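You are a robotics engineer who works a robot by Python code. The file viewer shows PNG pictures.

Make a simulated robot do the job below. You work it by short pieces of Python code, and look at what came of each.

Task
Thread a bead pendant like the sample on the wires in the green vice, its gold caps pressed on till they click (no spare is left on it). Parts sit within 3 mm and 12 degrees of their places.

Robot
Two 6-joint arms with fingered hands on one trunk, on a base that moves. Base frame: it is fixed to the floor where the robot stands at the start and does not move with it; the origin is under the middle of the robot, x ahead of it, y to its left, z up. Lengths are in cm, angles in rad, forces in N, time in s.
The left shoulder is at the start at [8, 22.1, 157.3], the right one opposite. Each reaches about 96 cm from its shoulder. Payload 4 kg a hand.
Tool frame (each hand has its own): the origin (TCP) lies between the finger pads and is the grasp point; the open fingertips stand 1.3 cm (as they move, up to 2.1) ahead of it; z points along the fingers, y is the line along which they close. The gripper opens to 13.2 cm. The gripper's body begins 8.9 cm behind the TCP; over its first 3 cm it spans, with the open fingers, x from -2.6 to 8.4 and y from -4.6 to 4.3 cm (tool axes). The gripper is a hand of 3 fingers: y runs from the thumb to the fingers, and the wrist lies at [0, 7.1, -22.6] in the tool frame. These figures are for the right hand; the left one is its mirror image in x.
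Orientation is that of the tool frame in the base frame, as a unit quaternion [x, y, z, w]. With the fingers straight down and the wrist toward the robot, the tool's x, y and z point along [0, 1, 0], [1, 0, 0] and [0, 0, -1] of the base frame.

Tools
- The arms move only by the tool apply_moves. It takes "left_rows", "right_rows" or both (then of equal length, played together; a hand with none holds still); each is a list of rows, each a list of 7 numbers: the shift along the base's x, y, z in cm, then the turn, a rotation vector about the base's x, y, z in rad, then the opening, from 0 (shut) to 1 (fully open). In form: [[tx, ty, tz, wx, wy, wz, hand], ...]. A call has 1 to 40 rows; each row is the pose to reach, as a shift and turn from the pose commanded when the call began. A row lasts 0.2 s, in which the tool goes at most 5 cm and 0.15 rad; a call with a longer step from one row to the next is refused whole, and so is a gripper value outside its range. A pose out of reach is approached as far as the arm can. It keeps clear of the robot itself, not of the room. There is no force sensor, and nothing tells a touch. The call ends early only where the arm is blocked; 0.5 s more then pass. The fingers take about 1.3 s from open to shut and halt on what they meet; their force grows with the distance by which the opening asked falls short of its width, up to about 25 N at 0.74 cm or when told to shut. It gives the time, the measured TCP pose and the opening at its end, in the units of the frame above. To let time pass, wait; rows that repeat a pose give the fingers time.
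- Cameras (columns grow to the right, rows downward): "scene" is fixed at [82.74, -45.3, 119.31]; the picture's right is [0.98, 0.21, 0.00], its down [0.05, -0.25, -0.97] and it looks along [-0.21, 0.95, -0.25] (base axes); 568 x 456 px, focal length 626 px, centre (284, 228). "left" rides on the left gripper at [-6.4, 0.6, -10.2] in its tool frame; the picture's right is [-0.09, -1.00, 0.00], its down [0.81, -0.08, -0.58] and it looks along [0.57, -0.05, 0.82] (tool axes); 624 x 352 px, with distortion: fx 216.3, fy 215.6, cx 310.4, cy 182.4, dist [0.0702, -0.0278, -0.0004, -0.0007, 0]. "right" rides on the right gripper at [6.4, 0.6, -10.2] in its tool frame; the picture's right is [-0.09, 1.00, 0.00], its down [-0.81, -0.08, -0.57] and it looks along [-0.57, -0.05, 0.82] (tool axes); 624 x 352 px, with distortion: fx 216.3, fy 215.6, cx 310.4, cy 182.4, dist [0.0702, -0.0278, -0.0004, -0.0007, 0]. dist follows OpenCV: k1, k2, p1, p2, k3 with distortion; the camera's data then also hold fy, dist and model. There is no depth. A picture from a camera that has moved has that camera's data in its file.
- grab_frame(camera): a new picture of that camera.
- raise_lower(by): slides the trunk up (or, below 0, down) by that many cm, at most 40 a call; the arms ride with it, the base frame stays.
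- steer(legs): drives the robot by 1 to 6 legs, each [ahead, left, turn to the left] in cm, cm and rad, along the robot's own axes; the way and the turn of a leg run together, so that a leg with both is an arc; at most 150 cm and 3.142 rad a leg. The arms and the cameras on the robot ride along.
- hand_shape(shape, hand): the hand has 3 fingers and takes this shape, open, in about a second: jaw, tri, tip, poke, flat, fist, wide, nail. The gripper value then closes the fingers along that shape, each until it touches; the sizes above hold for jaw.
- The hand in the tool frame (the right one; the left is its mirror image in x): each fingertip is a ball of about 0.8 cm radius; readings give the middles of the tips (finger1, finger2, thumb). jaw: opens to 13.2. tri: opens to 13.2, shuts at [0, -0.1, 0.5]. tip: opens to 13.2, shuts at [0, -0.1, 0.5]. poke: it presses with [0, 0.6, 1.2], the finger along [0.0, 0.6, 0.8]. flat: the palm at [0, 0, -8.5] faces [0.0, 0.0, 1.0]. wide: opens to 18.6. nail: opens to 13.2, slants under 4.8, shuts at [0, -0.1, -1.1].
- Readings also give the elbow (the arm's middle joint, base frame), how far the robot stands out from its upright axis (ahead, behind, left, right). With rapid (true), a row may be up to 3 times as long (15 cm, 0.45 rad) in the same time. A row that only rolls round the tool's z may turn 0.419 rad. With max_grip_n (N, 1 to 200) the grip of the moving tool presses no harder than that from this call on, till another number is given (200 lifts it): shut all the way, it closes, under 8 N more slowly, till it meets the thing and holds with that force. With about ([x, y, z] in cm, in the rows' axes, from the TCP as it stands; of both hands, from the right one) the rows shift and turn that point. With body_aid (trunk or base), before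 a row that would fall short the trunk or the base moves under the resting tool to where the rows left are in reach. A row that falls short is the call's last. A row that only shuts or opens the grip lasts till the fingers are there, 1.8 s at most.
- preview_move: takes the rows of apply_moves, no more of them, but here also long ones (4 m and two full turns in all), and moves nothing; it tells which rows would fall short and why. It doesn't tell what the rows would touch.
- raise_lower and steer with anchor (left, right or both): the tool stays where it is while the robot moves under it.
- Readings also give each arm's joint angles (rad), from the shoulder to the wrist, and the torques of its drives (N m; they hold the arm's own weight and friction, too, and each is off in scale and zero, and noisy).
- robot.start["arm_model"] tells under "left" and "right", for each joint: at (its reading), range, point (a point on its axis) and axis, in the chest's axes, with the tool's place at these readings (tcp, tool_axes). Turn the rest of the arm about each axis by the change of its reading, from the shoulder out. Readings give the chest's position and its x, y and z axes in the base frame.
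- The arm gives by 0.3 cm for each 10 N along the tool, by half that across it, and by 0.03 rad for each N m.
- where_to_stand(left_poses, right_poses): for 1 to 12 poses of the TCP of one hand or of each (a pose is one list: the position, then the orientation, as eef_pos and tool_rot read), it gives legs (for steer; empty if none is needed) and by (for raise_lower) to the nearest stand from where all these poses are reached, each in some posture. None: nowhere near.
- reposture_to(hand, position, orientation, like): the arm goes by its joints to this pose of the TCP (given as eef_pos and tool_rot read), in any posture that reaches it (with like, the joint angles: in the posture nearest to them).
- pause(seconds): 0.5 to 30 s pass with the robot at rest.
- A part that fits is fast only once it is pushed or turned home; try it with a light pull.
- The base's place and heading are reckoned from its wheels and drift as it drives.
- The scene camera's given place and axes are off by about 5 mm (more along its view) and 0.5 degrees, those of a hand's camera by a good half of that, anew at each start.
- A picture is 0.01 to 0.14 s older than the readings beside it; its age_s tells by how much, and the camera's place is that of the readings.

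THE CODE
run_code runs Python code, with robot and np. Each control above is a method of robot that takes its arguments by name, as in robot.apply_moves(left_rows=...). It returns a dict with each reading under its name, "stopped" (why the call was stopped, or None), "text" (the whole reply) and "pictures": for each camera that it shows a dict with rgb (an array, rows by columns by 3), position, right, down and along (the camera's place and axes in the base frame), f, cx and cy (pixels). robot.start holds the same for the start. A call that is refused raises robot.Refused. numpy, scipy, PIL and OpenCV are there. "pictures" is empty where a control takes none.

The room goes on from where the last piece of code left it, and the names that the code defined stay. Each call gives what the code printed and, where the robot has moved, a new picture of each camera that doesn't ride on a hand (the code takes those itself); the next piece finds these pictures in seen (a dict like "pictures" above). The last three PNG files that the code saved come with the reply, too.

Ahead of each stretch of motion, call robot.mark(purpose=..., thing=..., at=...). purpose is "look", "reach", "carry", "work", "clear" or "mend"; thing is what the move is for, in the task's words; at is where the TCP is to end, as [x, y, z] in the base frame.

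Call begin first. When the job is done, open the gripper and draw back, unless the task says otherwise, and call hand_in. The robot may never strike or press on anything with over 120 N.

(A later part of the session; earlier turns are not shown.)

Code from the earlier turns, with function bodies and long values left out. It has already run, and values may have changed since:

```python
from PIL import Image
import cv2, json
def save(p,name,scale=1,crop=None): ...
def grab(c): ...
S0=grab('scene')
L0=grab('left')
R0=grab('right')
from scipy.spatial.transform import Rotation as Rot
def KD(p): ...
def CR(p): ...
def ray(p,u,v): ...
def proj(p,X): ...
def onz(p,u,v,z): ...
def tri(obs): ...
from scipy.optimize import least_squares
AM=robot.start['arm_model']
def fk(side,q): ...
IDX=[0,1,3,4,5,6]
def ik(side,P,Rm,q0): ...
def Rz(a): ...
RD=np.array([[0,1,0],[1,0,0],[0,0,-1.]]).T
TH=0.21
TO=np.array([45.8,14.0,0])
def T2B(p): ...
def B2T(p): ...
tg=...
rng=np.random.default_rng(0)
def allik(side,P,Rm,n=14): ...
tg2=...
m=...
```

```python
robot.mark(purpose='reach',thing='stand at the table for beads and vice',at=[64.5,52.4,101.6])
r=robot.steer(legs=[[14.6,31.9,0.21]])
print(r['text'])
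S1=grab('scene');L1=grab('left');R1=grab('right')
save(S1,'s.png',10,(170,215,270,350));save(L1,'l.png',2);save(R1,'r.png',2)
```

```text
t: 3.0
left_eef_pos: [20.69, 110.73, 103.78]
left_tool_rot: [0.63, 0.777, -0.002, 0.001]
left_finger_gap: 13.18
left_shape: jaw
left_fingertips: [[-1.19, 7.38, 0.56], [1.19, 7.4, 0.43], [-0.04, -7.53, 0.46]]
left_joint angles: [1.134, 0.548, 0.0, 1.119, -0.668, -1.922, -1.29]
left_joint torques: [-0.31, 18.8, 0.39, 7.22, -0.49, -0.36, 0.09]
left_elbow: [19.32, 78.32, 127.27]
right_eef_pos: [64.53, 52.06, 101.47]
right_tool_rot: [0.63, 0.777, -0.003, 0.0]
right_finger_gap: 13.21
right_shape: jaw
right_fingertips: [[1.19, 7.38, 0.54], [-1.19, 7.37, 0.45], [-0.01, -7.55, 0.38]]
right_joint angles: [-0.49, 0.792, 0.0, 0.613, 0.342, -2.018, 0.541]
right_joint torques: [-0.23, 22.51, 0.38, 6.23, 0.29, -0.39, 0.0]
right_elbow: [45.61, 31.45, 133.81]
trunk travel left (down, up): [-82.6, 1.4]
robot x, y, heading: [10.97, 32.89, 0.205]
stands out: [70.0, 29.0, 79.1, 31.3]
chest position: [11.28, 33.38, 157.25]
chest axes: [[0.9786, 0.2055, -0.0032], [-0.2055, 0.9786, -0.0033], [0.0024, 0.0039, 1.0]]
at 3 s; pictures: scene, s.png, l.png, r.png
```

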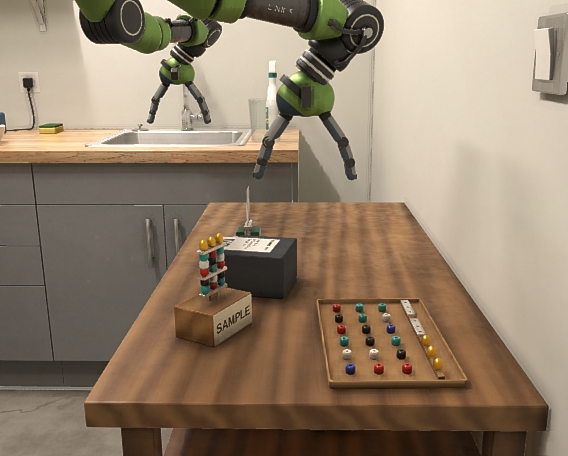

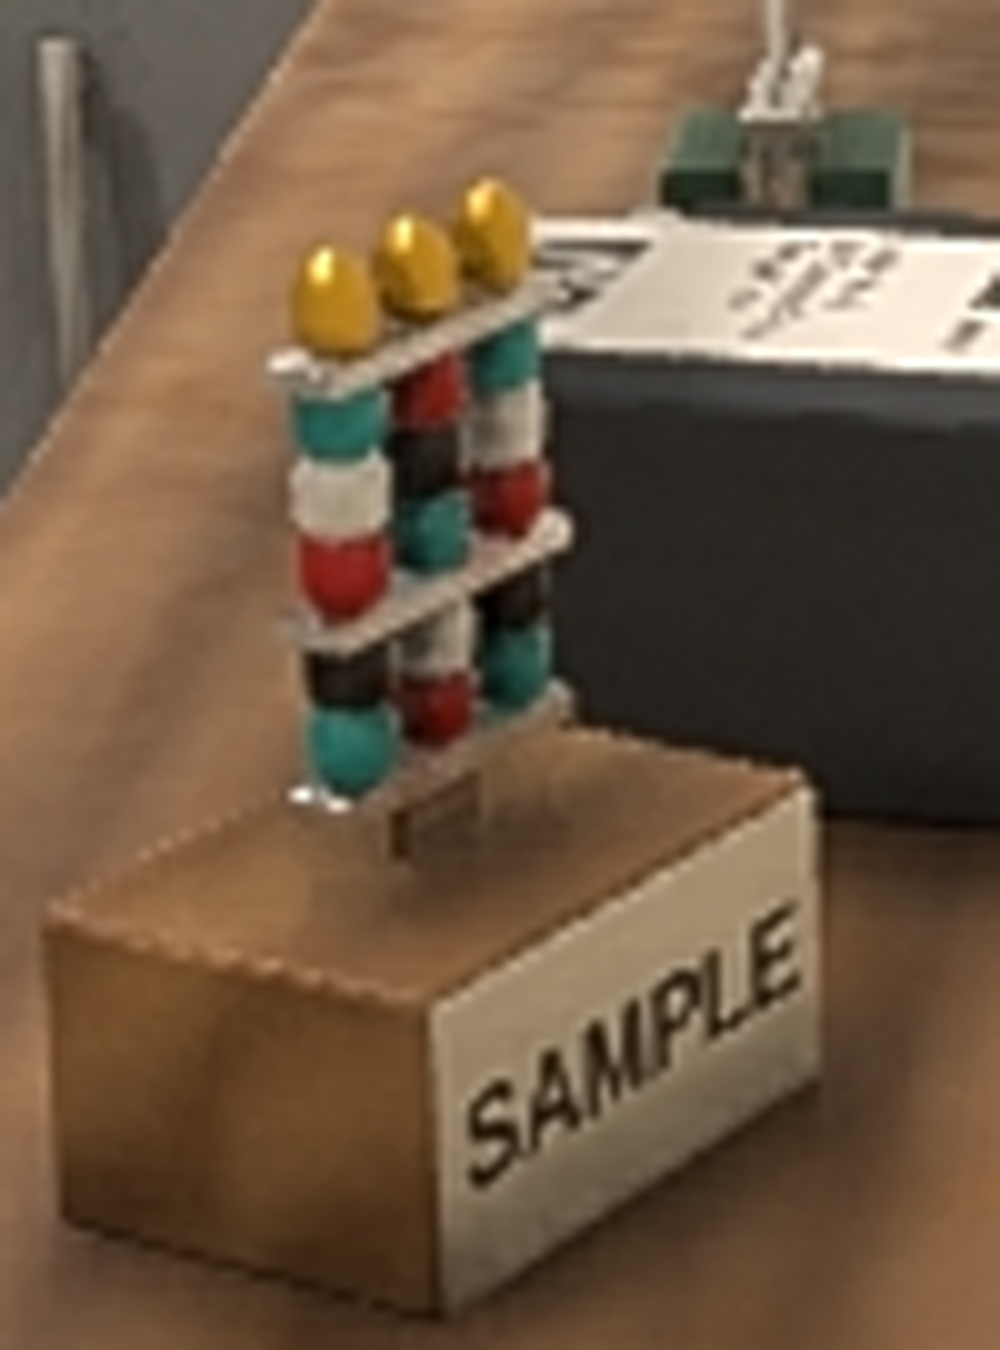

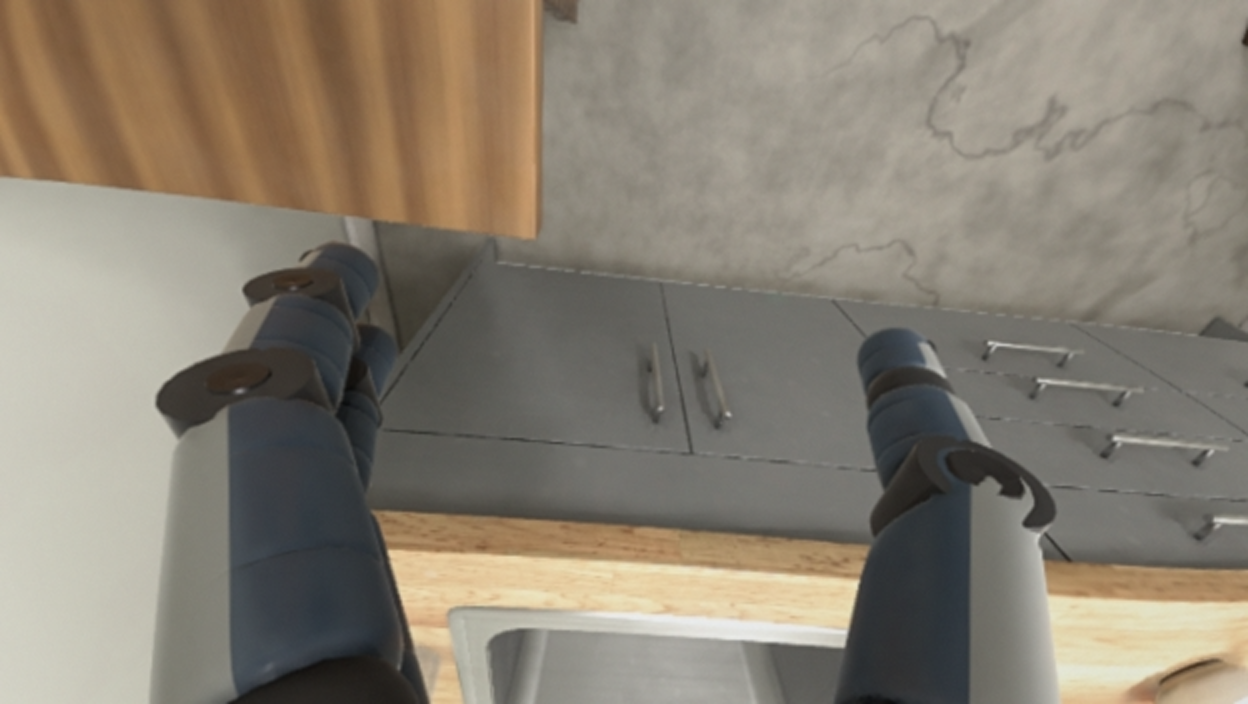

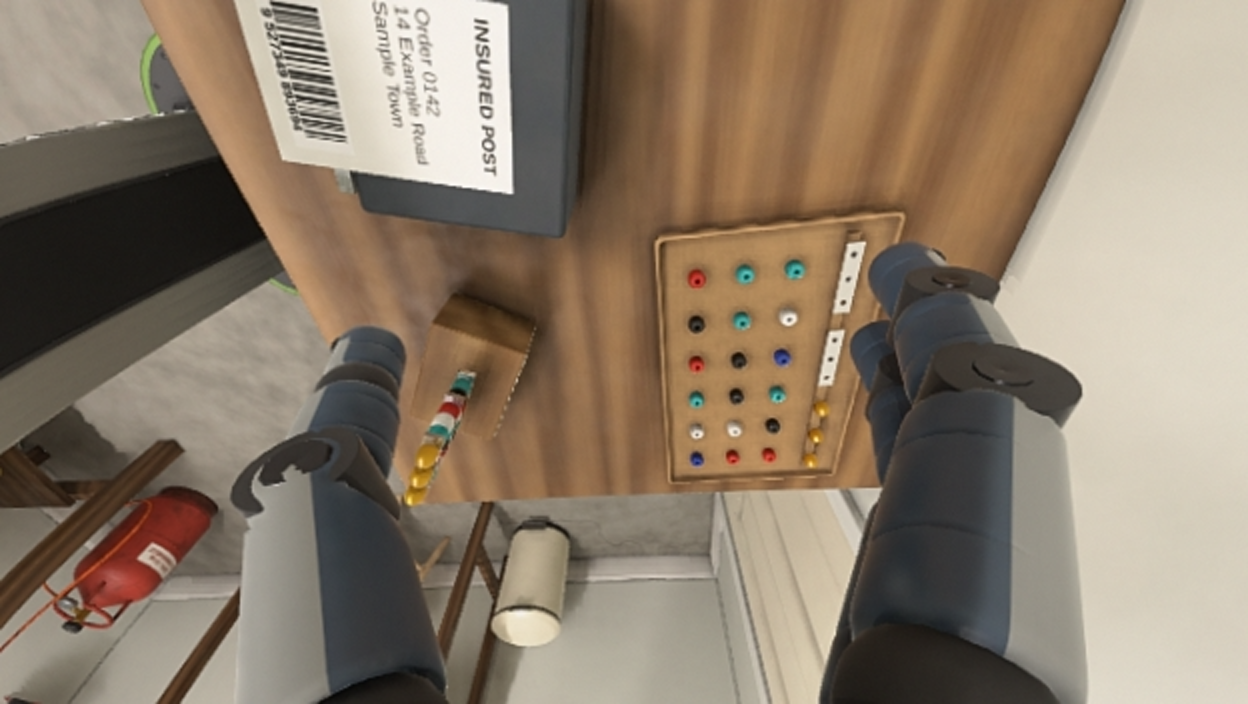

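```python
save(R1,'r.png',8,(315,95,465,250))
save(S1,'s.png',8,(310,290,475,395))
sc={(0,0):(801,795),(1,0):(915,793),(2,0):(1028,792),(0,1):(787,736),(1,1):(895,735),(2,1):(1004,735),(0,2):(776,684),(1,2):(879,684),(2,2):(983,683),(0,3):(764,635),(1,3):(864,635),(2,3):(963,634),(0,4):(755,592),(1,4):(850,591),(2,4):(944,589),(0,5):(746,551),(1,5):(837,549),(2,5):(928,549)}
rc={(0,0):(697,459),(1,0):(733,457),(2,0):(769,455),(0,1):(697,432),(1,1):(735,429),(2,1):(773,426),(0,2):(697,400),(1,2):(737,396),(2,2):(777,395),(0,3):(696,364),(1,3):(739,360),(2,3):(782,357),(0,4):(696,324),(1,4):(742,321),(2,4):(788,318),(0,5):(697,279),(1,5):(745,274),(2,5):(795,270)}
COL={(0,0):'blue',(1,0):'red',(2,0):'red',(0,1):'white',(1,1):'white',(2,1):'black',(0,2):'teal',(1,2):'black',(2,2):'teal',(0,3):'red',(1,3):'black',(2,3):'blue',(0,4):'black',(1,4):'teal',(2,4):'white',(0,5):'red',(1,5):'teal',(2,5):'teal'}
B0={}
for k in sc:
    X,e=tri([(S1,150+sc[k][0]/4-.5,170+sc[k][1]/4-.5),(R1,rc[k][0]/2-.5,rc[k][1]/2-.5)]);B0[k]=X
    print(k,COL[k],X,B2T(X),e)
print(tri([(L0,589/2,531/2),(L1,538/2,238/2)]))
```

```text
(0, 0) blue [75.237 26.973 81.93 ] [31.495  6.551 81.93 ] [0.329, 0.329]
(1, 0) red [78.72  27.693 81.968] [35.051  6.53  81.968] [0.384, 0.384]
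(2, 0) red [82.168 28.375 81.979] [38.566  6.477 81.979] [0.444, 0.444]
(0, 1) white [74.375 30.729 82.091] [31.435 10.405 82.091] [0.298, 0.298]
(1, 1) white [77.838 31.495 82.078] [34.981 10.432 82.078] [0.339, 0.339]
(2, 1) black [81.304 32.215 82.032] [38.522 10.414 82.032] [0.419, 0.419]
(0, 2) teal [73.535 34.59  82.127] [31.418 14.356 82.127] [0.297, 0.297]
(1, 2) black [76.983 35.382 82.064] [34.956 14.411 82.064] [0.343, 0.343]
(2, 2) teal [80.448 35.927 82.134] [38.457 14.223 82.134] [0.423, 0.423]
(0, 3) red [72.61  38.468 82.202] [31.321 18.341 82.202] [0.309, 0.309]
(1, 3) black [76.103 39.224 82.156] [34.896 18.352 82.156] [0.361, 0.361]
(2, 3) blue [79.556 39.9   82.167] [38.413 18.295 82.167] [0.427, 0.427]
(0, 4) black [71.784 42.246 82.244] [31.302 22.209 82.244] [0.311, 0.311]
(1, 4) teal [75.266 42.91  82.281] [34.846 22.132 82.281] [0.341, 0.341]
(2, 4) white [78.689 43.569 82.344] [38.33  22.064 82.344] [0.39, 0.39]
(0, 5) red [70.979 45.988 82.362] [31.294 26.036 82.362] [0.27, 0.27]
(1, 5) teal [74.382 46.746 82.388] [34.78  26.068 82.388] [0.354, 0.354]
(2, 5) teal [77.843 47.4   82.377] [38.302 25.986 82.377] [0.391, 0.391]
(array([ 25.345, 117.165,  80.808]), [0.04, 0.04])
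at 3 s; pictures: r.png, s.png
```

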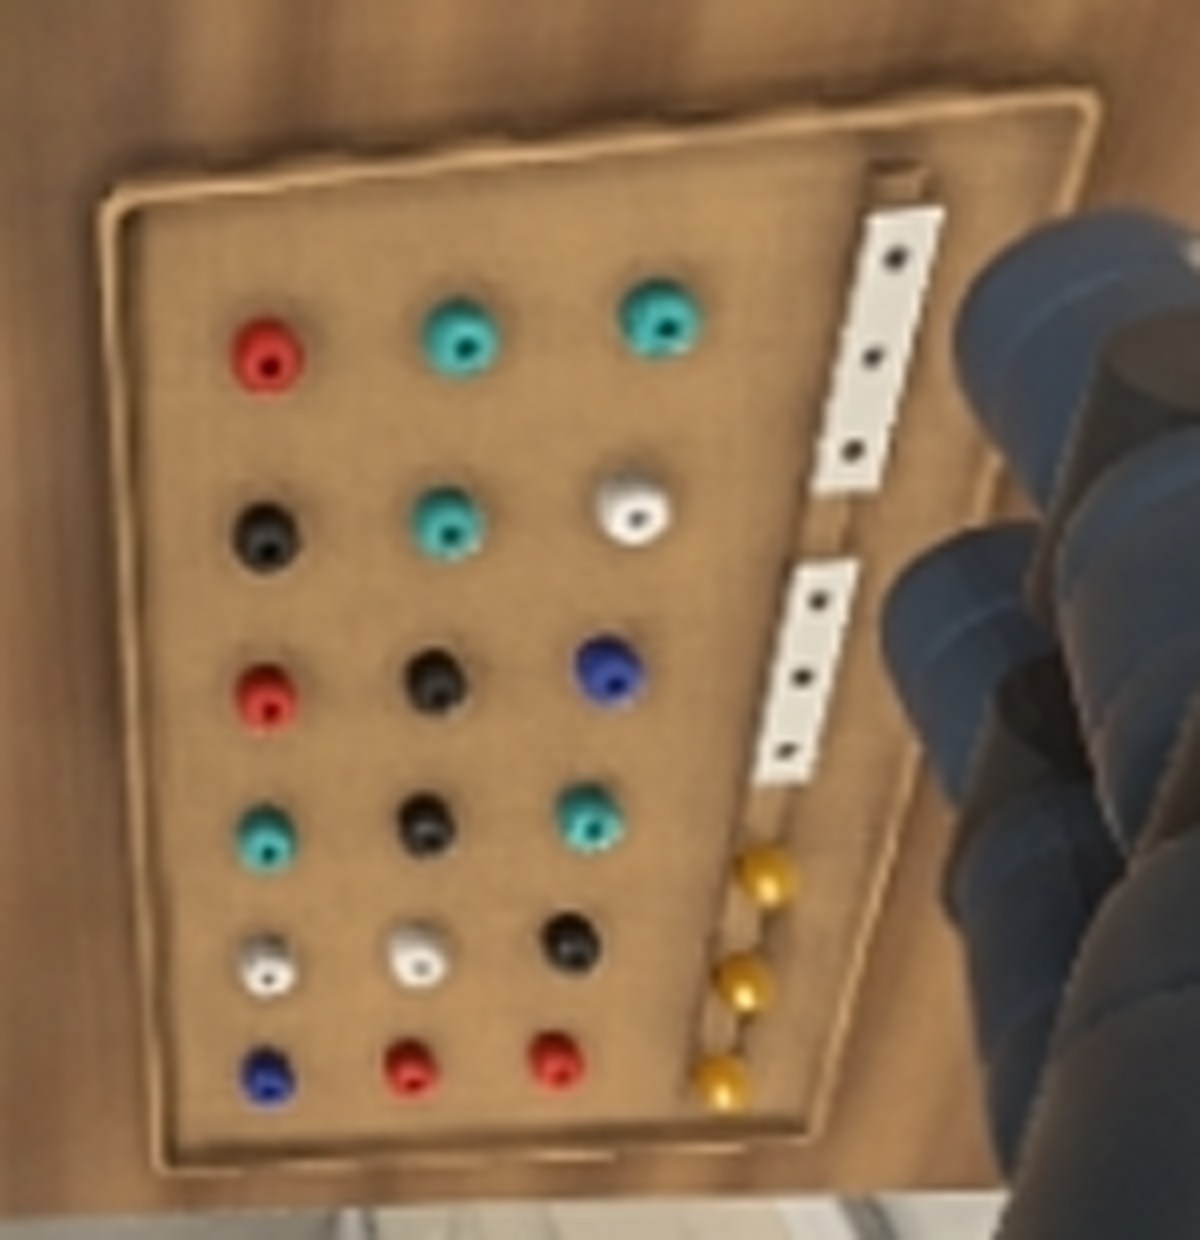

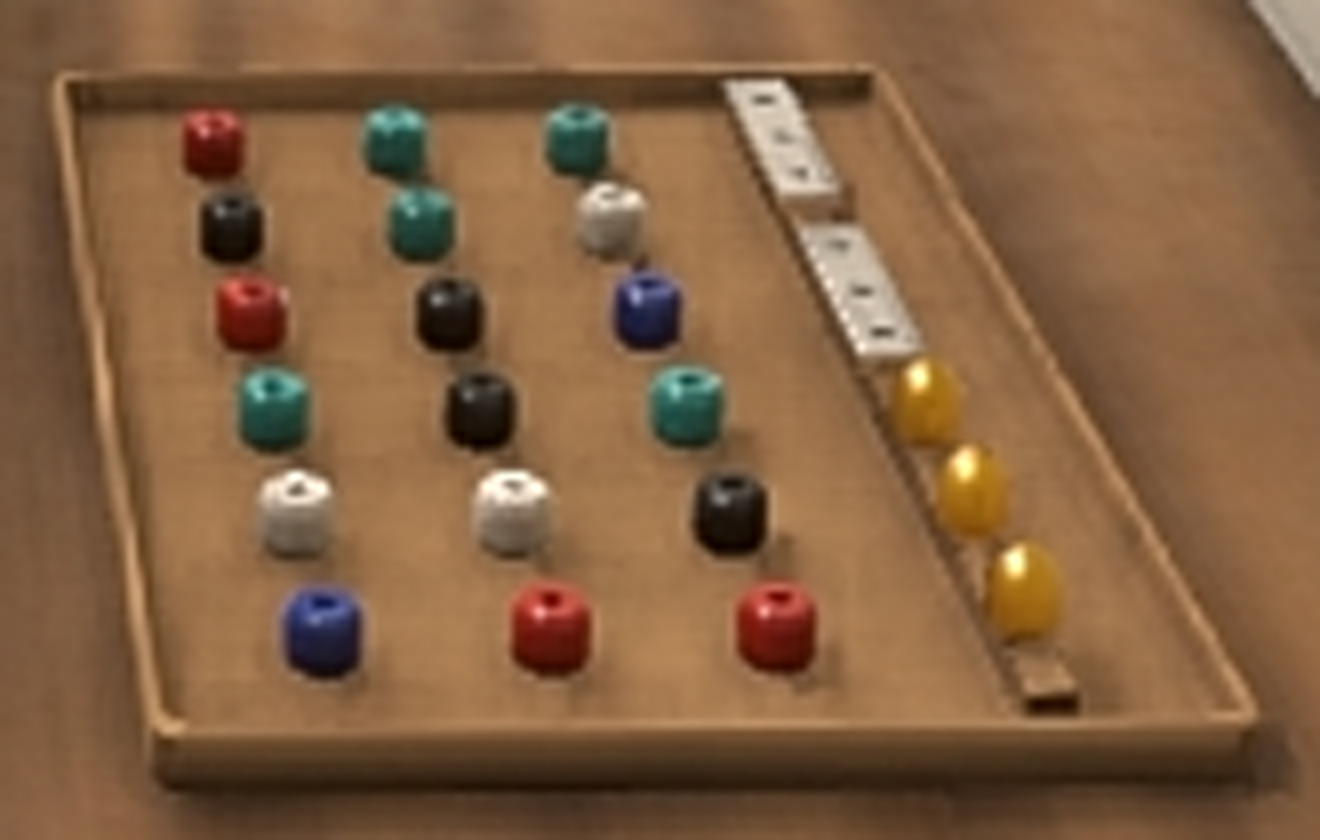

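```python
st=r
def chest(st,dz=0): return np.array(st['chest position'])+[0,0,dz],np.array(st['chest axes']).T
def ikb(side,P,Rm,q0,dz=0):
    c,A=chest(st,dz);return ik(side,A.T@(np.array(P)-c),A.T@Rm,q0)
def ptsb(side,q,dz=0):
    c,A=chest(st,dz);return [c+A@p for p in fk(side,q)[2]]
def pose(st,side): return np.array(st[side+'_eef_pos']),Rot.from_quat(st[side+'_tool_rot']).as_matrix()
Pl,Rl=pose(st,'left');Pr,Rr=pose(st,'right')
CL=Rl.T@(L1['position']-Pl);CLR=Rl.T@CR(L1).T
CRp=Rr.T@(R1['position']-Pr);CRR=Rr.T@CR(R1).T
print(CL,CLR.T,CRp,CRR.T)
W0=np.array([48.6,73.7,94.5])
def obs_pose(az,el,dist,roll,tgt):
    d=np.array([np.cos(az+TH)*np.cos(el),np.sin(az+TH)*np.cos(el),np.sin(el)])
    al=-d;rt=np.cross(al,[0,0,1]);rt/=np.linalg.norm(rt);dn=np.cross(al,rt)
    Rc=np.c_[rt,dn,al]@Rz(roll)
    u,s,vt=np.linalg.svd(Rc@CLR.T);Rt=u@vt
    return tgt+d*dist-Rt@CL,Rt
qR,_,_=ikb('right',W0+[0,0,2],Rz(TH+np.pi)@RD,[-.3,.5,0,1.2,-.4,-1.3,-2.4],-22)
print('right pts',[B2T(p).round(0) for p in ptsb('right',qR,-22)[3:]])
c,A=chest(st,-22)
for roll in np.radians([0,45,135,180,225,270,315]):
    P,Rt=obs_pose(np.radians(130),np.radians(15),20,roll,W0-[0,0,1.5])
    sol=allik('left',A.T@(P-c),A.T@Rt,8)
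    print(round(np.degrees(roll)),B2T(P),'wrist',B2T(P+Rt@[0,7.1,-22.6]).round(0),[s[IDX].round(2).tolist() for s in sol])
```

```text
[ -6.509   0.547 -10.315] [[-0.09  -0.996 -0.   ]
 [ 0.814 -0.073 -0.576]
 [ 0.574 -0.052  0.817]] [  6.179   0.612 -10.236] [[-0.093  0.996 -0.001]
 [-0.815 -0.077 -0.574]
 [-0.572 -0.052  0.819]]
right pts [array([ -8.,  29., 111.]), array([ -3.,  39., 111.]), array([  8.,  58., 119.]), array([ 13.,  58., 114.])]
0 [10.47  63.488 95.607] wrist [ 2. 84. 88.] []
45 [10.107 63.234 95.464] wrist [ 8. 87. 97.] []
135 [ 9.918 63.365 94.635] wrist [  3.  77. 113.] [[0.85, 0.1, 2.02, 0.53, -1.95, -2.47], [0.85, 0.1, 2.02, -2.61, 1.95, 0.68]]
180 [10.203 63.674 94.434] wrist [ -5.  71. 111.] [[0.92, -0.18, 2.27, -2.4, 1.41, 0.1]]
225 [10.566 63.929 94.576] wrist [-11.  68. 103.] [[1.08, -0.4, 2.2, 1.46, -1.14, 2.18], [1.08, -0.4, 2.2, -1.68, 1.14, -0.97]]
270 [10.795 63.98  94.979] wrist [-12.  71.  93.] [[1.15, -0.32, 1.85, 2.03, -1.59, 1.26], [1.15, -0.32, 1.85, -1.11, 1.59, -1.88]]
315 [10.755 63.797 95.406] wrist [-6. 78. 87.] []
at 3 s; pictures: none, as the robot has not moved
```

```python
def grab(c):
    r=robot.grab_frame(camera=c); p=dict(r['pictures'][c]); p['st']={k:v for k,v in r.items() if k not in('pictures','text')}
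    return p
g=grab('right');st=g['st']
Pl,Rl=pose(st,'left');Pr,Rr=pose(st,'right')
print(Pr,Rr.T@(g['position']-Pr),g['position']-R1['position'],st['chest position'],st['robot x, y, heading'])
CL=np.array([-6.4,.6,-10.2]);CRp=np.array([6.4,.6,-10.2])
PLo,RLo=obs_pose(np.radians(130),np.radians(16),21,np.radians(152),W0-[0,0,1.5])
qL,e,m=ikb('left',PLo,RLo,[.85,.1,0,2,.5,-1.8,-2.6],-22);print('left',B2T(PLo),qL,e,m)
print('tips',[B2T(PLo+RLo@np.array(t)).round(1) for t in st['left_fingertips']],'wrist',B2T(PLo+RLo@[0,7.1,-22.6]),'cam',B2T(PLo+RLo@CL))
for yaw in (2.6,2.8,2.9,np.pi):
    print(yaw,[(k,round(ikb('right',B0[k]+[0,0,dz],Rz(TH+yaw)@RD,[-.3,.5,0,1.2,-.4,-1.3,-2.4],-22)[2],2)) for k in [(0,1),(1,0),(2,0),(0,5),(2,5)] for dz in (0,10)], 'wire',[round(ikb('right',W0+[0,0,dz],Rz(TH+yaw)@RD,[-.3,.5,0,1.2,-.4,-1.3,-2.4],-22)[2],2) for dz in (-6,0,6)])
def jpath(side,q0,q1,n,dz=0):
    c,A=chest(st,dz);out=[]
    for i in range(1,n+1):
        s=i/n;s=.5*s+.5*(3*s*s-2*s**3)
        p,R,_=fk(side,q0+(q1-q0)*s);out.append((c+A@p,A@R))
    return out
YB=2.85
RB=Rz(TH+YB)@RD
Pt=B0[(1,5)]+[0,0,10]
qR1,e,m=ikb('right',Pt,RB,[-.3,.5,0,1.2,-.4,-1.3,-2.4],-22);print(qR1,e,m)
pr=jpath('right',np.array(st['right_joint angles']),qR1,28);pl=jpath('left',np.array(st['left_joint angles']),qL,28)
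for a,b in list(zip(pr,pl))[::3]: print(B2T(a[0]).round(1),a[1][:,2].round(2),B2T(b[0]).round(1))
```

```text
Traceback (most recent call last):
  File "code11", line 6, in <module>
    Pl,Rl=pose(st,'left');Pr,Rr=pose(st,'right')
          ~~~~^^^^^^^^^^^
  File "code10", line 8, in pose
    def pose(st,side): return np.array(st[side+'_eef_pos']),Rot.from_quat(st[side+'_tool_rot']).as_matrix()
                                       ~~^^^^^^^^^^^^^^^^^
KeyError: 'left_eef_pos'
at 3 s; pictures: none, as the robot has not moved
```

```python
print(g['st'],g['position']-R1['position'],seen.keys())
pv=robot.preview_move(right_rows=[[0,0,0,0,0,0,1]]);print(pv)
```

```text
{'stopped': None, 'taken': ''} [0. 0. 0.] dict_keys(['scene'])
{'stopped': None, 'text': 'every row is in reach\nright fingertips at the last pose, as now bent (base frame): [[71.4, 54.3, 101.2], [71.9, 52.0, 101.2], [57.0, 50.1, 101.3]]', 'every row is in reach': '', 'right fingertips at the last pose, as now bent (base frame)': [[71.4, 54.3, 101.2], [71.9, 52.0, 101.2], [57.0, 50.1, 101.3]], 'pictures': {}}
at 3 s; pictures: scene
```

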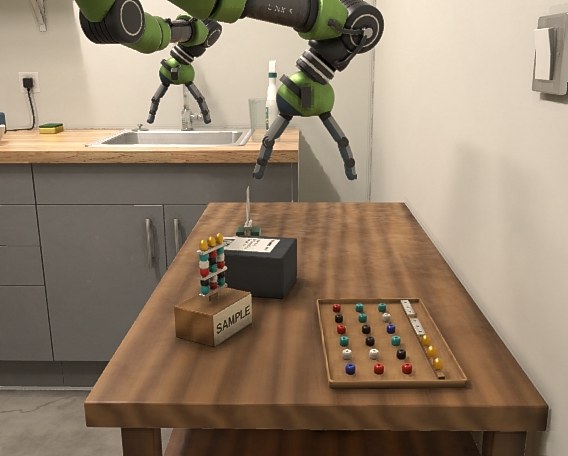

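```python
st=r
def grab(c):
    p=dict(robot.grab_frame(camera=c)['pictures'][c]); p['st']={k:v for k,v in st.items() if k not in('pictures','text')}
    return p
print(R0['position']-np.array(robot.start['right_eef_pos']),L0['position']-np.array(robot.start['left_eef_pos']))
CL=np.array([-6.4,.6,-10.2]);CRp=np.array([6.4,.6,-10.2])
PLo,RLo=obs_pose(np.radians(130),np.radians(16),21,np.radians(152),W0-[0,0,1.5])
qL,e,m=ikb('left',PLo,RLo,[.85,.1,0,2,.5,-1.8,-2.6],-22);print('left',B2T(PLo),qL,e,m)
print('tips',[B2T(PLo+RLo@np.array(t)).round(1) for t in st['left_fingertips']],'wrist',B2T(PLo+RLo@[0,7.1,-22.6]),'cam',B2T(PLo+RLo@CL))
for yaw in (2.6,2.8,2.9,np.pi):
    print(yaw,[(k,round(float(ikb('right',B0[k]+[0,0,dz],Rz(TH+yaw)@RD,[-.3,.5,0,1.2,-.4,-1.3,-2.4],-22)[2]),2)) for k in [(0,1),(1,0),(2,0),(0,5),(2,5)] for dz in (0,10)], 'wire',[round(float(ikb('right',W0+[0,0,dz],Rz(TH+yaw)@RD,[-.3,.5,0,1.2,-.4,-1.3,-2.4],-22)[2]),2) for dz in (-6,0,6)])
def jpath(side,q0,q1,n,dz=0):
    c,A=chest(st,dz);out=[]
    for i in range(1,n+1):
        s=i/n;s=.5*s+.5*(3*s*s-2*s**3)
        p,R,_=fk(side,q0+(q1-q0)*s);out.append((c+A@p,A@R))
    return out
YB=2.85
RB=Rz(TH+YB)@RD
Pt=B0[(1,5)]+[0,0,10]
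qR1,e,m=ikb('right',Pt,RB,[-.3,.5,0,1.2,-.4,-1.3,-2.4],-22);print(qR1,e,m)
pr=jpath('right',np.array(st['right_joint angles']),qR1,28);pl=jpath('left',np.array(st['left_joint angles']),qL,28)
for a,b in list(zip(pr,pl))[::3]: print(B2T(a[0]).round(1),a[1][:,2].round(2),B2T(b[0]).round(1))
```

```text
[ 0.58  6.32 10.24] [ 0.57 -6.67 10.26]
left [ 9.337 64.344 94.93 ] [ 0.891  0.02   0.     2.149  0.559 -1.787 -2.663] 2.1650859762609282e-10 0.21977879172392023
tips [array([ 3.7, 59.8, 96.8]), array([ 5.4, 58.9, 98.3]), array([14.4, 68.8, 91.6])] wrist [ -0.038  74.949 113.924] cam [ 2.208 73.269 98.788]
2.6 [((0, 1), 0.63), ((0, 1), 0.48), ((1, 0), 0.57), ((1, 0), 0.45), ((2, 0), 0.59), ((2, 0), 0.47), ((0, 5), 0.63), ((0, 5), 0.41), ((2, 5), 0.78), ((2, 5), 0.55)] wire [0.4, 0.26, 0.16]
2.8 [((0, 1), 0.42), ((0, 1), 0.32), ((1, 0), 0.34), ((1, 0), 0.26), ((2, 0), 0.35), ((2, 0), 0.27), ((0, 5), 0.72), ((0, 5), 0.5), ((2, 5), 0.74), ((2, 5), 0.6)] wire [0.48, 0.35, 0.25]
2.9 [((0, 1), 0.3), ((0, 1), 0.23), ((1, 0), 0.22), ((1, 0), 0.16), ((2, 0), 0.23), ((2, 0), 0.17), ((0, 5), 0.62), ((0, 5), 0.5), ((2, 5), 0.62), ((2, 5), 0.5)] wire [0.52, 0.4, 0.29]
3.141592653589793 [((0, 1), 0.02), ((0, 1), 0.0), ((1, 0), 0.0), ((1, 0), 0.0), ((2, 0), 0.0), ((2, 0), 0.0), ((0, 5), 0.35), ((0, 5), 0.26), ((2, 5), 0.33), ((2, 5), 0.25)] wire [0.63, 0.5, 0.39]
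[-0.456  0.549  0.     1.418 -0.455 -1.43  -2.458] 3.7859983854344674e-15 0.5441703978777563
[ 26.5  33.3 101.7] [ 0.02  0.04 -1.  ] [ -4.1  99.  104. ]
[ 28.7  34.9 102.2] [ 0.08  0.19 -0.98] [ -1.3  96.6 103.9]
[ 31.   36.8 103.5] [ 0.11  0.36 -0.93] [  2.   93.2 104.4]
[ 32.5  38.3 105.3] [ 0.08  0.51 -0.86] [  5.1  89.  105.5]
[ 33.   38.8 107.4] [-0.    0.58 -0.81] [  7.7  84.2 107.2]
[ 33.   37.8 109. ] [-0.1   0.56 -0.82] [  9.3  79.2 109.4]
[ 32.9  35.5 110.4] [-0.15  0.46 -0.88] [ 10.   74.4 111.7]
[ 33.3  32.2 111.6] [-0.14  0.3  -0.95] [ 10.   70.1 113.8]
[ 34.   28.8 113. ] [-0.07  0.13 -0.99] [  9.7  66.7 115.6]
[ 34.8  26.1 114.4] [ 0. -0. -1.] [  9.3  64.3 116.9]
at 3 s; pictures: none, as the robot has not moved
```

```python
CMD={s:[*pose(st,s),1.0] for s in('left','right')}
LOG=[]
def rows_of(side,path,opens):
    P0,R0_,_=CMD[side]
    return [[*map(float,P-P0),*map(float,Rot.from_matrix(R@R0_.T).as_rotvec()),float(o)] for (P,R),o in zip(path,opens)]
def maxstep(rows):
    a=np.vstack([np.zeros(7),rows]);d=np.linalg.norm(np.diff(a[:,:3],axis=0),axis=1).max()
    R=Rot.from_rotvec(a[:,3:6]);w=(R[1:]*R[:-1].inv()).magnitude().max();return d,w
def upd(r):
    global st
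    st=r
    if r['stopped']: print('STOPPED',r['stopped'])
    extra=[k for k in r if k not in robot.start]
    if extra: print('extra',{k:r[k] for k in extra})
def play(right=None,left=None,**kw):
    args={}
    for s,v in(('right',right),('left',left)):
        if v: args[s+'_rows']=rows_of(s,*v)
    r=robot.apply_moves(**args,**kw);upd(r)
    for s,v in(('right',right),('left',left)):
        if v: CMD[s]=[np.array(v[0][-1][0]),np.array(v[0][-1][1]),float(v[1][-1])]
    return r
def status(side='right'):
    P,R=pose(st,side)
    print(side,'t',st['t'],'T',B2T(P),'err',P-CMD[side][0],'rot',Rot.from_matrix(R@CMD[side][1].T).as_rotvec(),'gap',st[side+'_finger_gap'],st[side+'_fingertips'],'q',st[side+'_joint angles'],'chest',st['chest position'])
pr[-1]=(Pt+[0,0,22],RB);pl[-1]=(PLo+[0,0,22],RLo)
opr=list(np.linspace(1,.25,len(pr)+1)[1:])
rr=rows_of('right',pr,opr);rl=rows_of('left',pl,[1]*len(pl));print(maxstep(rr),maxstep(rl))
print(robot.preview_move(right_rows=rr,left_rows=rl)['text'])
```

```text
(np.float64(1.2645229022319233), np.float64(0.1398681225180533)) (np.float64(1.9193795301278118), np.float64(0.1058354448652587))
every row is in reach
left fingertips at the last pose, as now bent (base frame): [[36.8, 73.0, 119.2], [38.6, 72.4, 120.6], [45.3, 84.0, 114.0]]
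right fingertips at the last pose, as now bent (base frame): [[66.7, 45.7, 114.1], [66.9, 48.1, 114.1], [81.7, 45.7, 114.2]]
at 3 s; pictures: scene
```

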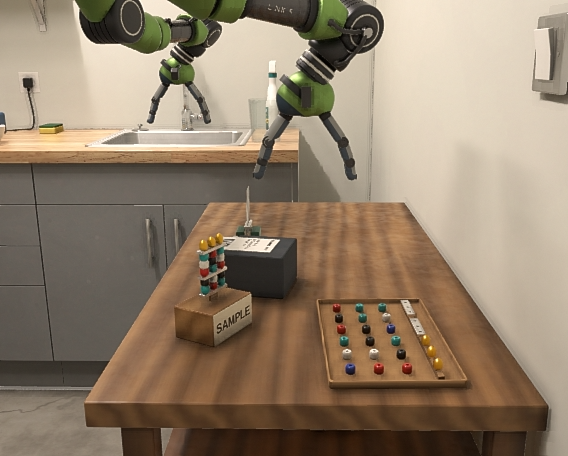

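```python
robot.mark(purpose='reach',thing='teal bead (left hand goes beside the wires to watch them)',at=list(map(float,Pt)))
upd(robot.hand_shape(shape='tip',hand='right'));status()
play(right=(pr,opr),left=(pl,[1]*len(pl)));status();status('left')
S2=grab('scene');L2=grab('left');R2=grab('right')
save(L2,'l.png',2);save(R2,'r.png',2)
```

```text
right t 3.9 T [ 26.19   33.026 101.65 ] err [ 0.   -0.3   0.18] rot [ 0.003 -0.003  0.   ] gap 13.21 [[1.19, 7.38, 0.54], [-1.19, 7.37, 0.45], [-0.01, -7.55, 0.38]] q [-0.49, 0.791, 0.0, 0.614, 0.342, -2.019, 0.541] chest [11.36, 33.29, 157.31]
extra {"left joints allow a turn about the tool's z of": [0.349, -0.349], "right joints allow a turn about the tool's z of": [1.222, -0.524]}
right t 10.9 T [ 34.46   25.681 114.48 ] err [-0.232 -0.446  0.092] rot [-0.001  0.007  0.002] gap 3.35 [[1.18, 2.4, 0.47], [-1.21, 2.43, 0.57], [-0.03, -2.52, 0.4]] q [-0.454, 0.534, 0.0, 1.45, -0.452, -1.447, -2.471] chest [11.25, 33.16, 157.34]
left t 10.9 T [  9.19   64.174 117.34 ] err [-0.108 -0.196  0.41 ] rot [-0.006  0.     0.   ] gap 13.18 [[-1.19, 7.38, 0.56], [1.19, 7.4, 0.43], [-0.04, -7.53, 0.46]] q [0.901, 0.014, 0.0, 2.166, 0.571, -1.801, -2.66] chest [11.25, 33.16, 157.34]
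at 11 s; pictures: scene, l.png, r.png
```

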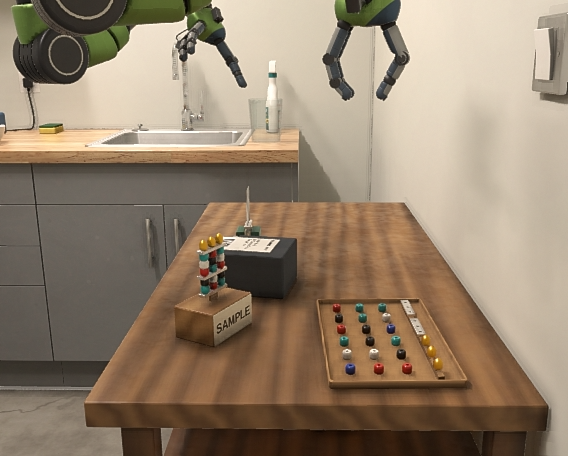

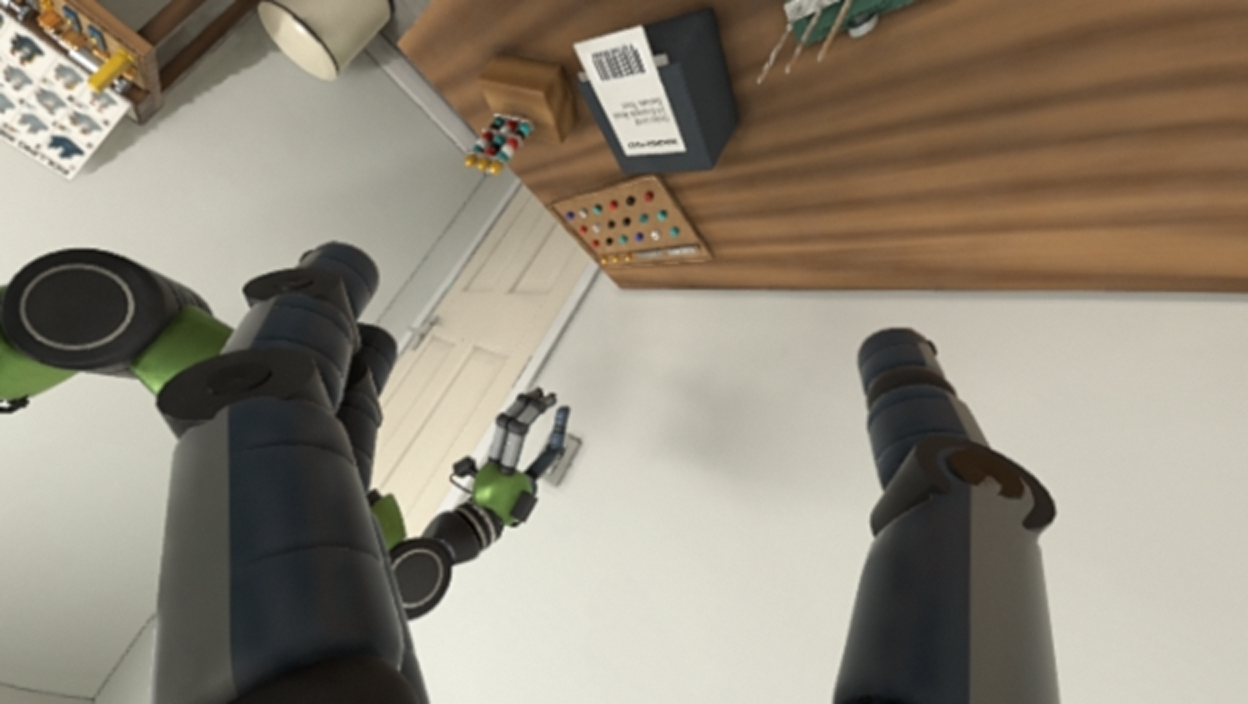

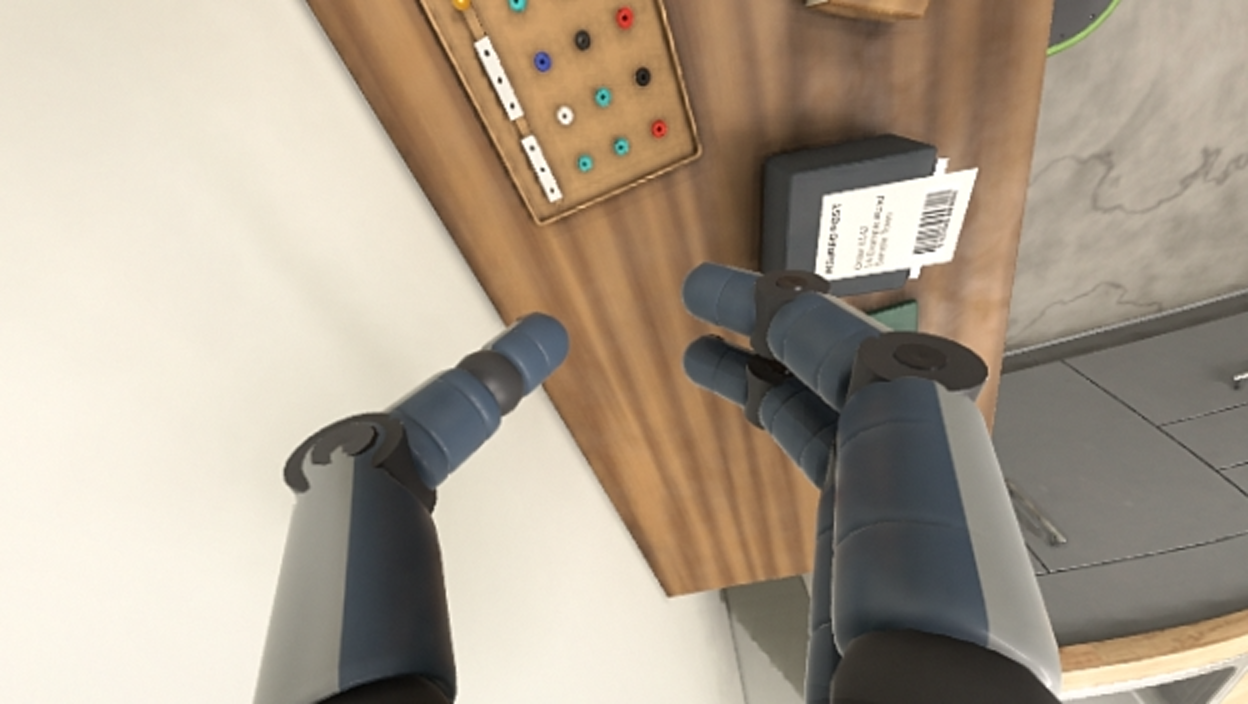

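```python
for s in('left','right'): CMD[s][0]=pose(st,s)[0].copy()
for k in [(0,1),(1,0),(0,3),(0,5),(2,5)]:
    q,e,m=ikb('right',B0[k]+[0,0,.5],RB,st['right_joint angles'],-22);p=ptsb('right',q,-22);print(k,[B2T(x).round(0).tolist() for x in p[3:6]])
print('left',[B2T(x-[0,0,22]).round(0).tolist() for x in ptsb('left',st['left_joint angles'])[3:]])
print('right',st['right_elbow'],R2['position']-pose(st,'right')[0]-pose(st,'right')[1]@CRp,L2['position']-pose(st,'left')[0]-pose(st,'left')[1]@CL)
```

```text
(0, 1) [[-9.0, 6.0, 100.0], [3.0, 8.0, 99.0], [25.0, 12.0, 105.0]]
(1, 0) [[-6.0, 5.0, 101.0], [6.0, 6.0, 100.0], [28.0, 9.0, 105.0]]
(0, 3) [[-8.0, 9.0, 101.0], [3.0, 13.0, 100.0], [25.0, 20.0, 105.0]]
(0, 5) [[-6.0, 12.0, 103.0], [4.0, 17.0, 101.0], [25.0, 28.0, 105.0]]
(2, 5) [[0.0, 14.0, 107.0], [10.0, 18.0, 104.0], [32.0, 28.0, 105.0]]
left [[-19.0, 51.0, 98.0], [-12.0, 60.0, 101.0], [-1.0, 75.0, 114.0], [4.0, 74.0, 109.0]]
right [40.93, 26.57, 126.9] [-0.028 -0.129  0.095] [ 0.014 -0.231  0.06 ]
at 11 s; pictures: none, as the robot has not moved
```

```python
SAMP=[np.array([54.5+.35*k,36.6+.94*k,95.0]) for k in(-2.5,0,2.5)]
def segd(a,b,p):
    t=np.clip((p-a)@(b-a)/((b-a)@(b-a)),0,1);return np.linalg.norm(a+t*(b-a)-p)
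for dz in(-22,-19,-17,-15):
    o=[]
    for k in [(0,1),(0,2),(0,3),(0,4),(0,5),(1,2)]:
        q,e,m=ikb('right',B0[k]+[0,0,.5],RB,st['right_joint angles'],dz);p=ptsb('right',q,dz);o.append(round(float(min(segd(p[4],p[5],s) for s in SAMP)),1))
    o2=[]
    for P,y in((T2B([43,26.5,82.5]),np.pi),(T2B([43,19.5,82.5]),np.pi),(T2B([43,7,83]),2.85)):
        q,e,m=ikb('right',P,Rz(TH+y)@RD,st['right_joint angles'],dz);o2.append((round(float(e),3),round(float(m),2),round(float(q[3]),2)))
    print(dz,o,o2)
```

```text
-22 [10.6, 8.7, 7.4, 7.1, 7.7, 9.0] [(0.0, 0.36, 0.75), (0.0, 0.2, 0.93), (0.0, 0.32, 1.05)]
-19 [11.4, 9.6, 8.5, 8.4, 9.0, 10.1] [(0.0, 0.42, 0.58), (0.0, 0.23, 0.81), (0.0, 0.35, 0.95)]
-17 [11.9, 10.3, 9.3, 9.3, 9.8, 10.9] [(0.0, 0.35, 0.39), (0.0, 0.26, 0.71), (0.0, 0.38, 0.87)]
-15 [12.4, 10.9, 10.1, 10.1, 10.6, 11.7] [(0.029, 0.18, 0.21), (0.0, 0.29, 0.57), (0.0, 0.41, 0.77)]
at 11 s; pictures: none, as the robot has not moved
```

```python
upd(robot.raise_lower(by=-18))
for s in('left','right'): CMD[s][0]=CMD[s][0]-[0,0,18]
status();status('left')
S3=grab('scene');L3=grab('left');R3=grab('right')
save(L3,'l.png',2);save(R3,'r.png',2)
```

```text
right t 13.6 T [34.484 25.696 96.75 ] err [0.02 0.02 0.27] rot [-0.001  0.007  0.002] gap 3.35 [[1.18, 2.4, 0.47], [-1.21, 2.43, 0.57], [-0.03, -2.52, 0.4]] q [-0.454, 0.538, 0.0, 1.449, -0.452, -1.449, -2.471] chest [11.32, 33.07, 139.39]
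left t 13.6 T [ 9.049 64.092 99.35 ] err [-0.12 -0.11  0.01] rot [-0.009 -0.001  0.002] gap 13.18 [[-1.19, 7.38, 0.56], [1.19, 7.4, 0.43], [-0.04, -7.53, 0.46]] q [0.901, 0.014, 0.0, 2.169, 0.571, -1.803, -2.658] chest [11.32, 33.07, 139.39]
at 14 s; pictures: scene, l.png, r.png
```

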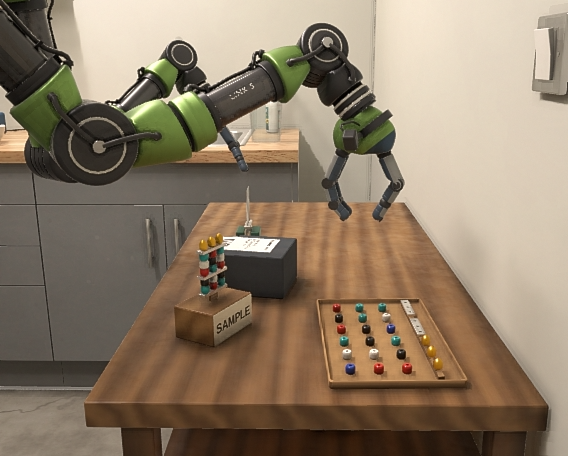

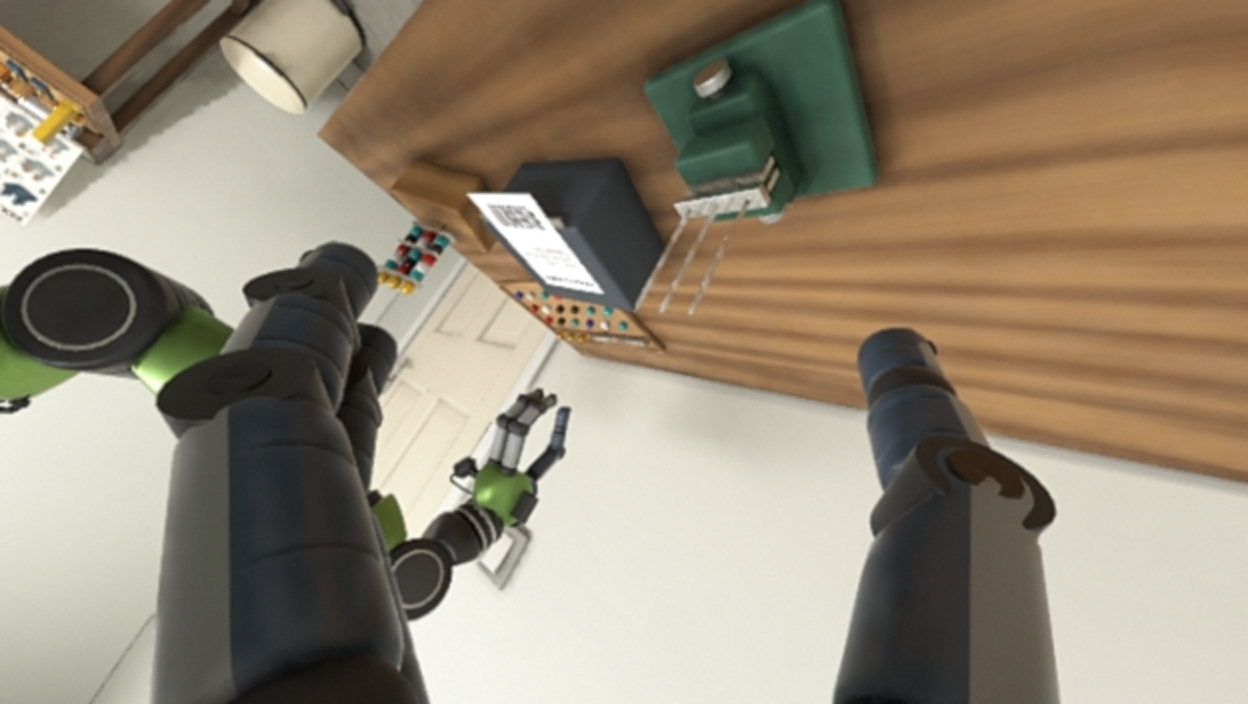

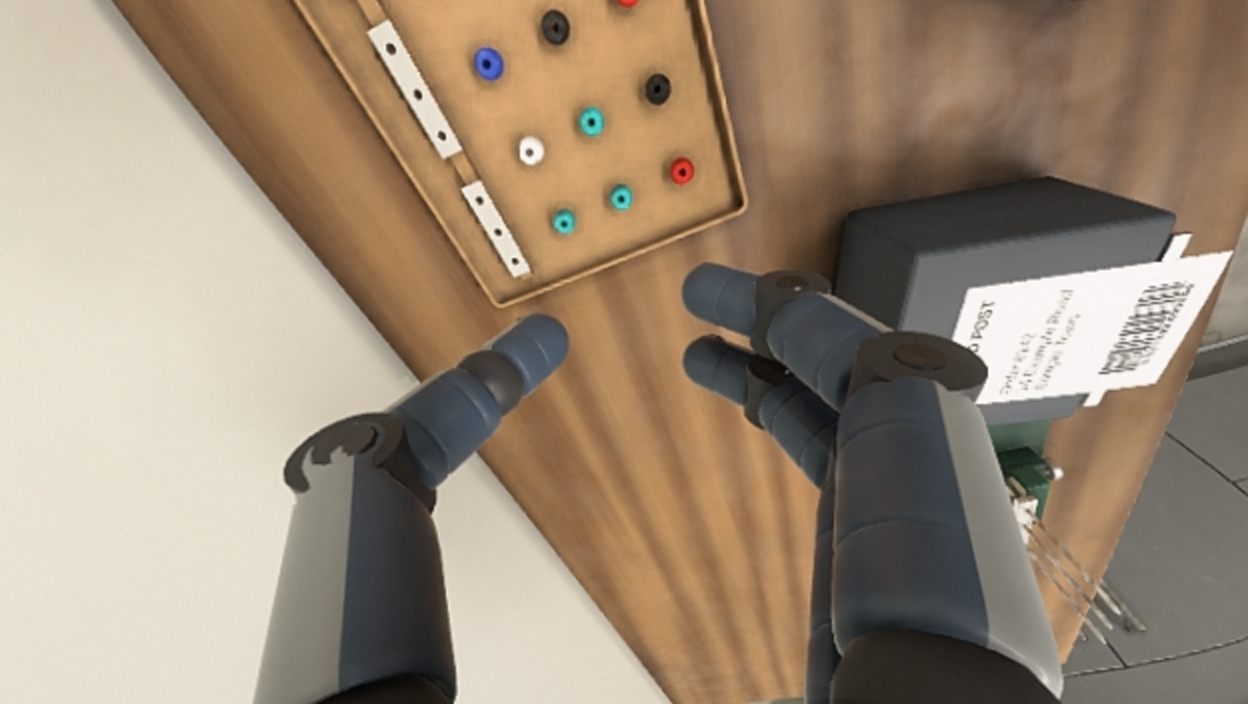

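```python
CRR=np.array([[-.0925,.9957,0],[-.8145,-.0757,-.5752],[-.5727,-.0532,.818]]).T
u_,s_,vt_=np.linalg.svd(CRR);CRR=u_@vt_
for p in (R0,R2,R3):
    Rr=pose(p['st'],'right')[1] if 'st' in p and 'right_tool_rot' in p['st'] else pose(robot.start,'right')[1]
    print(Rot.from_matrix(Rr.T@CR(p).T@CRR.T).as_rotvec())
def toolcam(p,c=None,Rc=None):
    c=CRp if c is None else c;Rc=CRR if Rc is None else Rc
    q=dict(p);q['position']=np.array(c);q['right'],q['down'],q['along']=Rc.T;return q
def sph(p,C,r,n=60):
    d=np.array(C)-p['position'];D=np.linalg.norm(d);d/=D
    a=np.cross(d,[0,0,1.]);a/=np.linalg.norm(a);b=np.cross(d,a);al=np.arcsin(r/D)
    t=np.linspace(0,2*np.pi,n)
    return proj(p,p['position']+D*(np.cos(al)*d+np.sin(al)*(np.outer(np.cos(t),a)+np.outer(np.sin(t),b))))
def view(p,name,crop,scale,curves=(),pts=(),grid=0,gain=1):
    x0,y0,x1,y1=[int(round(c)) for c in crop]
    H,W=p['rgb'].shape[:2];x0=max(x0,0);y0=max(y0,0);x1=min(x1,W);y1=min(y1,H)
    a=cv2.resize(np.ascontiguousarray(p['rgb'][y0:y1,x0:x1]),None,fx=scale,fy=scale,interpolation=cv2.INTER_CUBIC)
    if gain!=1: a=(255*(a/255.)**(1/gain)).astype(np.uint8)
    f=lambda uv:((np.array(uv)-[x0,y0]+.5)*scale-.5)
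    cols=[(255,255,0),(255,0,255),(0,255,255),(0,255,0),(255,128,0)]
    for i,c in enumerate(curves): cv2.polylines(a,[np.round(f(c)*8).astype(np.int32)],False,cols[i%5],1,cv2.LINE_AA,3)
    for i,c in enumerate(pts): cv2.drawMarker(a,tuple(np.round(f(c)).astype(int).tolist()),cols[i%5],cv2.MARKER_CROSS,9,1)
    if grid:
        for x in range(-(-x0//grid)*grid,x1,grid):
            X=int(f([x,0])[0]);cv2.line(a,(X,0),(X,8),(255,255,255),1);cv2.putText(a,str(x),(X-12,20),0,.4,(255,255,255),1)
        for y in range(-(-y0//grid)*grid,y1,grid):
            Y=int(f([0,y])[1]);cv2.line(a,(0,Y),(8,Y),(255,255,255),1);cv2.putText(a,str(y),(10,Y+4),0,.4,(255,255,255),1)
    if name: Image.fromarray(a).save(name)
    return a
tc=toolcam(R3)
view(R3,'r.png',(230,110,410,220),7,[sph(tc,t,.8) for t in R3['st']['right_fingertips']],grid=10)
tc=toolcam(R1)
view(R1,'r1.png',(150,100,510,230),4,[sph(tc,t,.8) for t in robot.start['right_fingertips']],grid=20)
view(R3,'r2.png',(180,0,370,145),7,grid=10)
```

```text
[-0.002  0.001  0.002]
[0.001 0.002 0.003]
[ 0.002  0.003 -0.   ]
at 14 s; pictures: r.png, r1.png, r2.png
```

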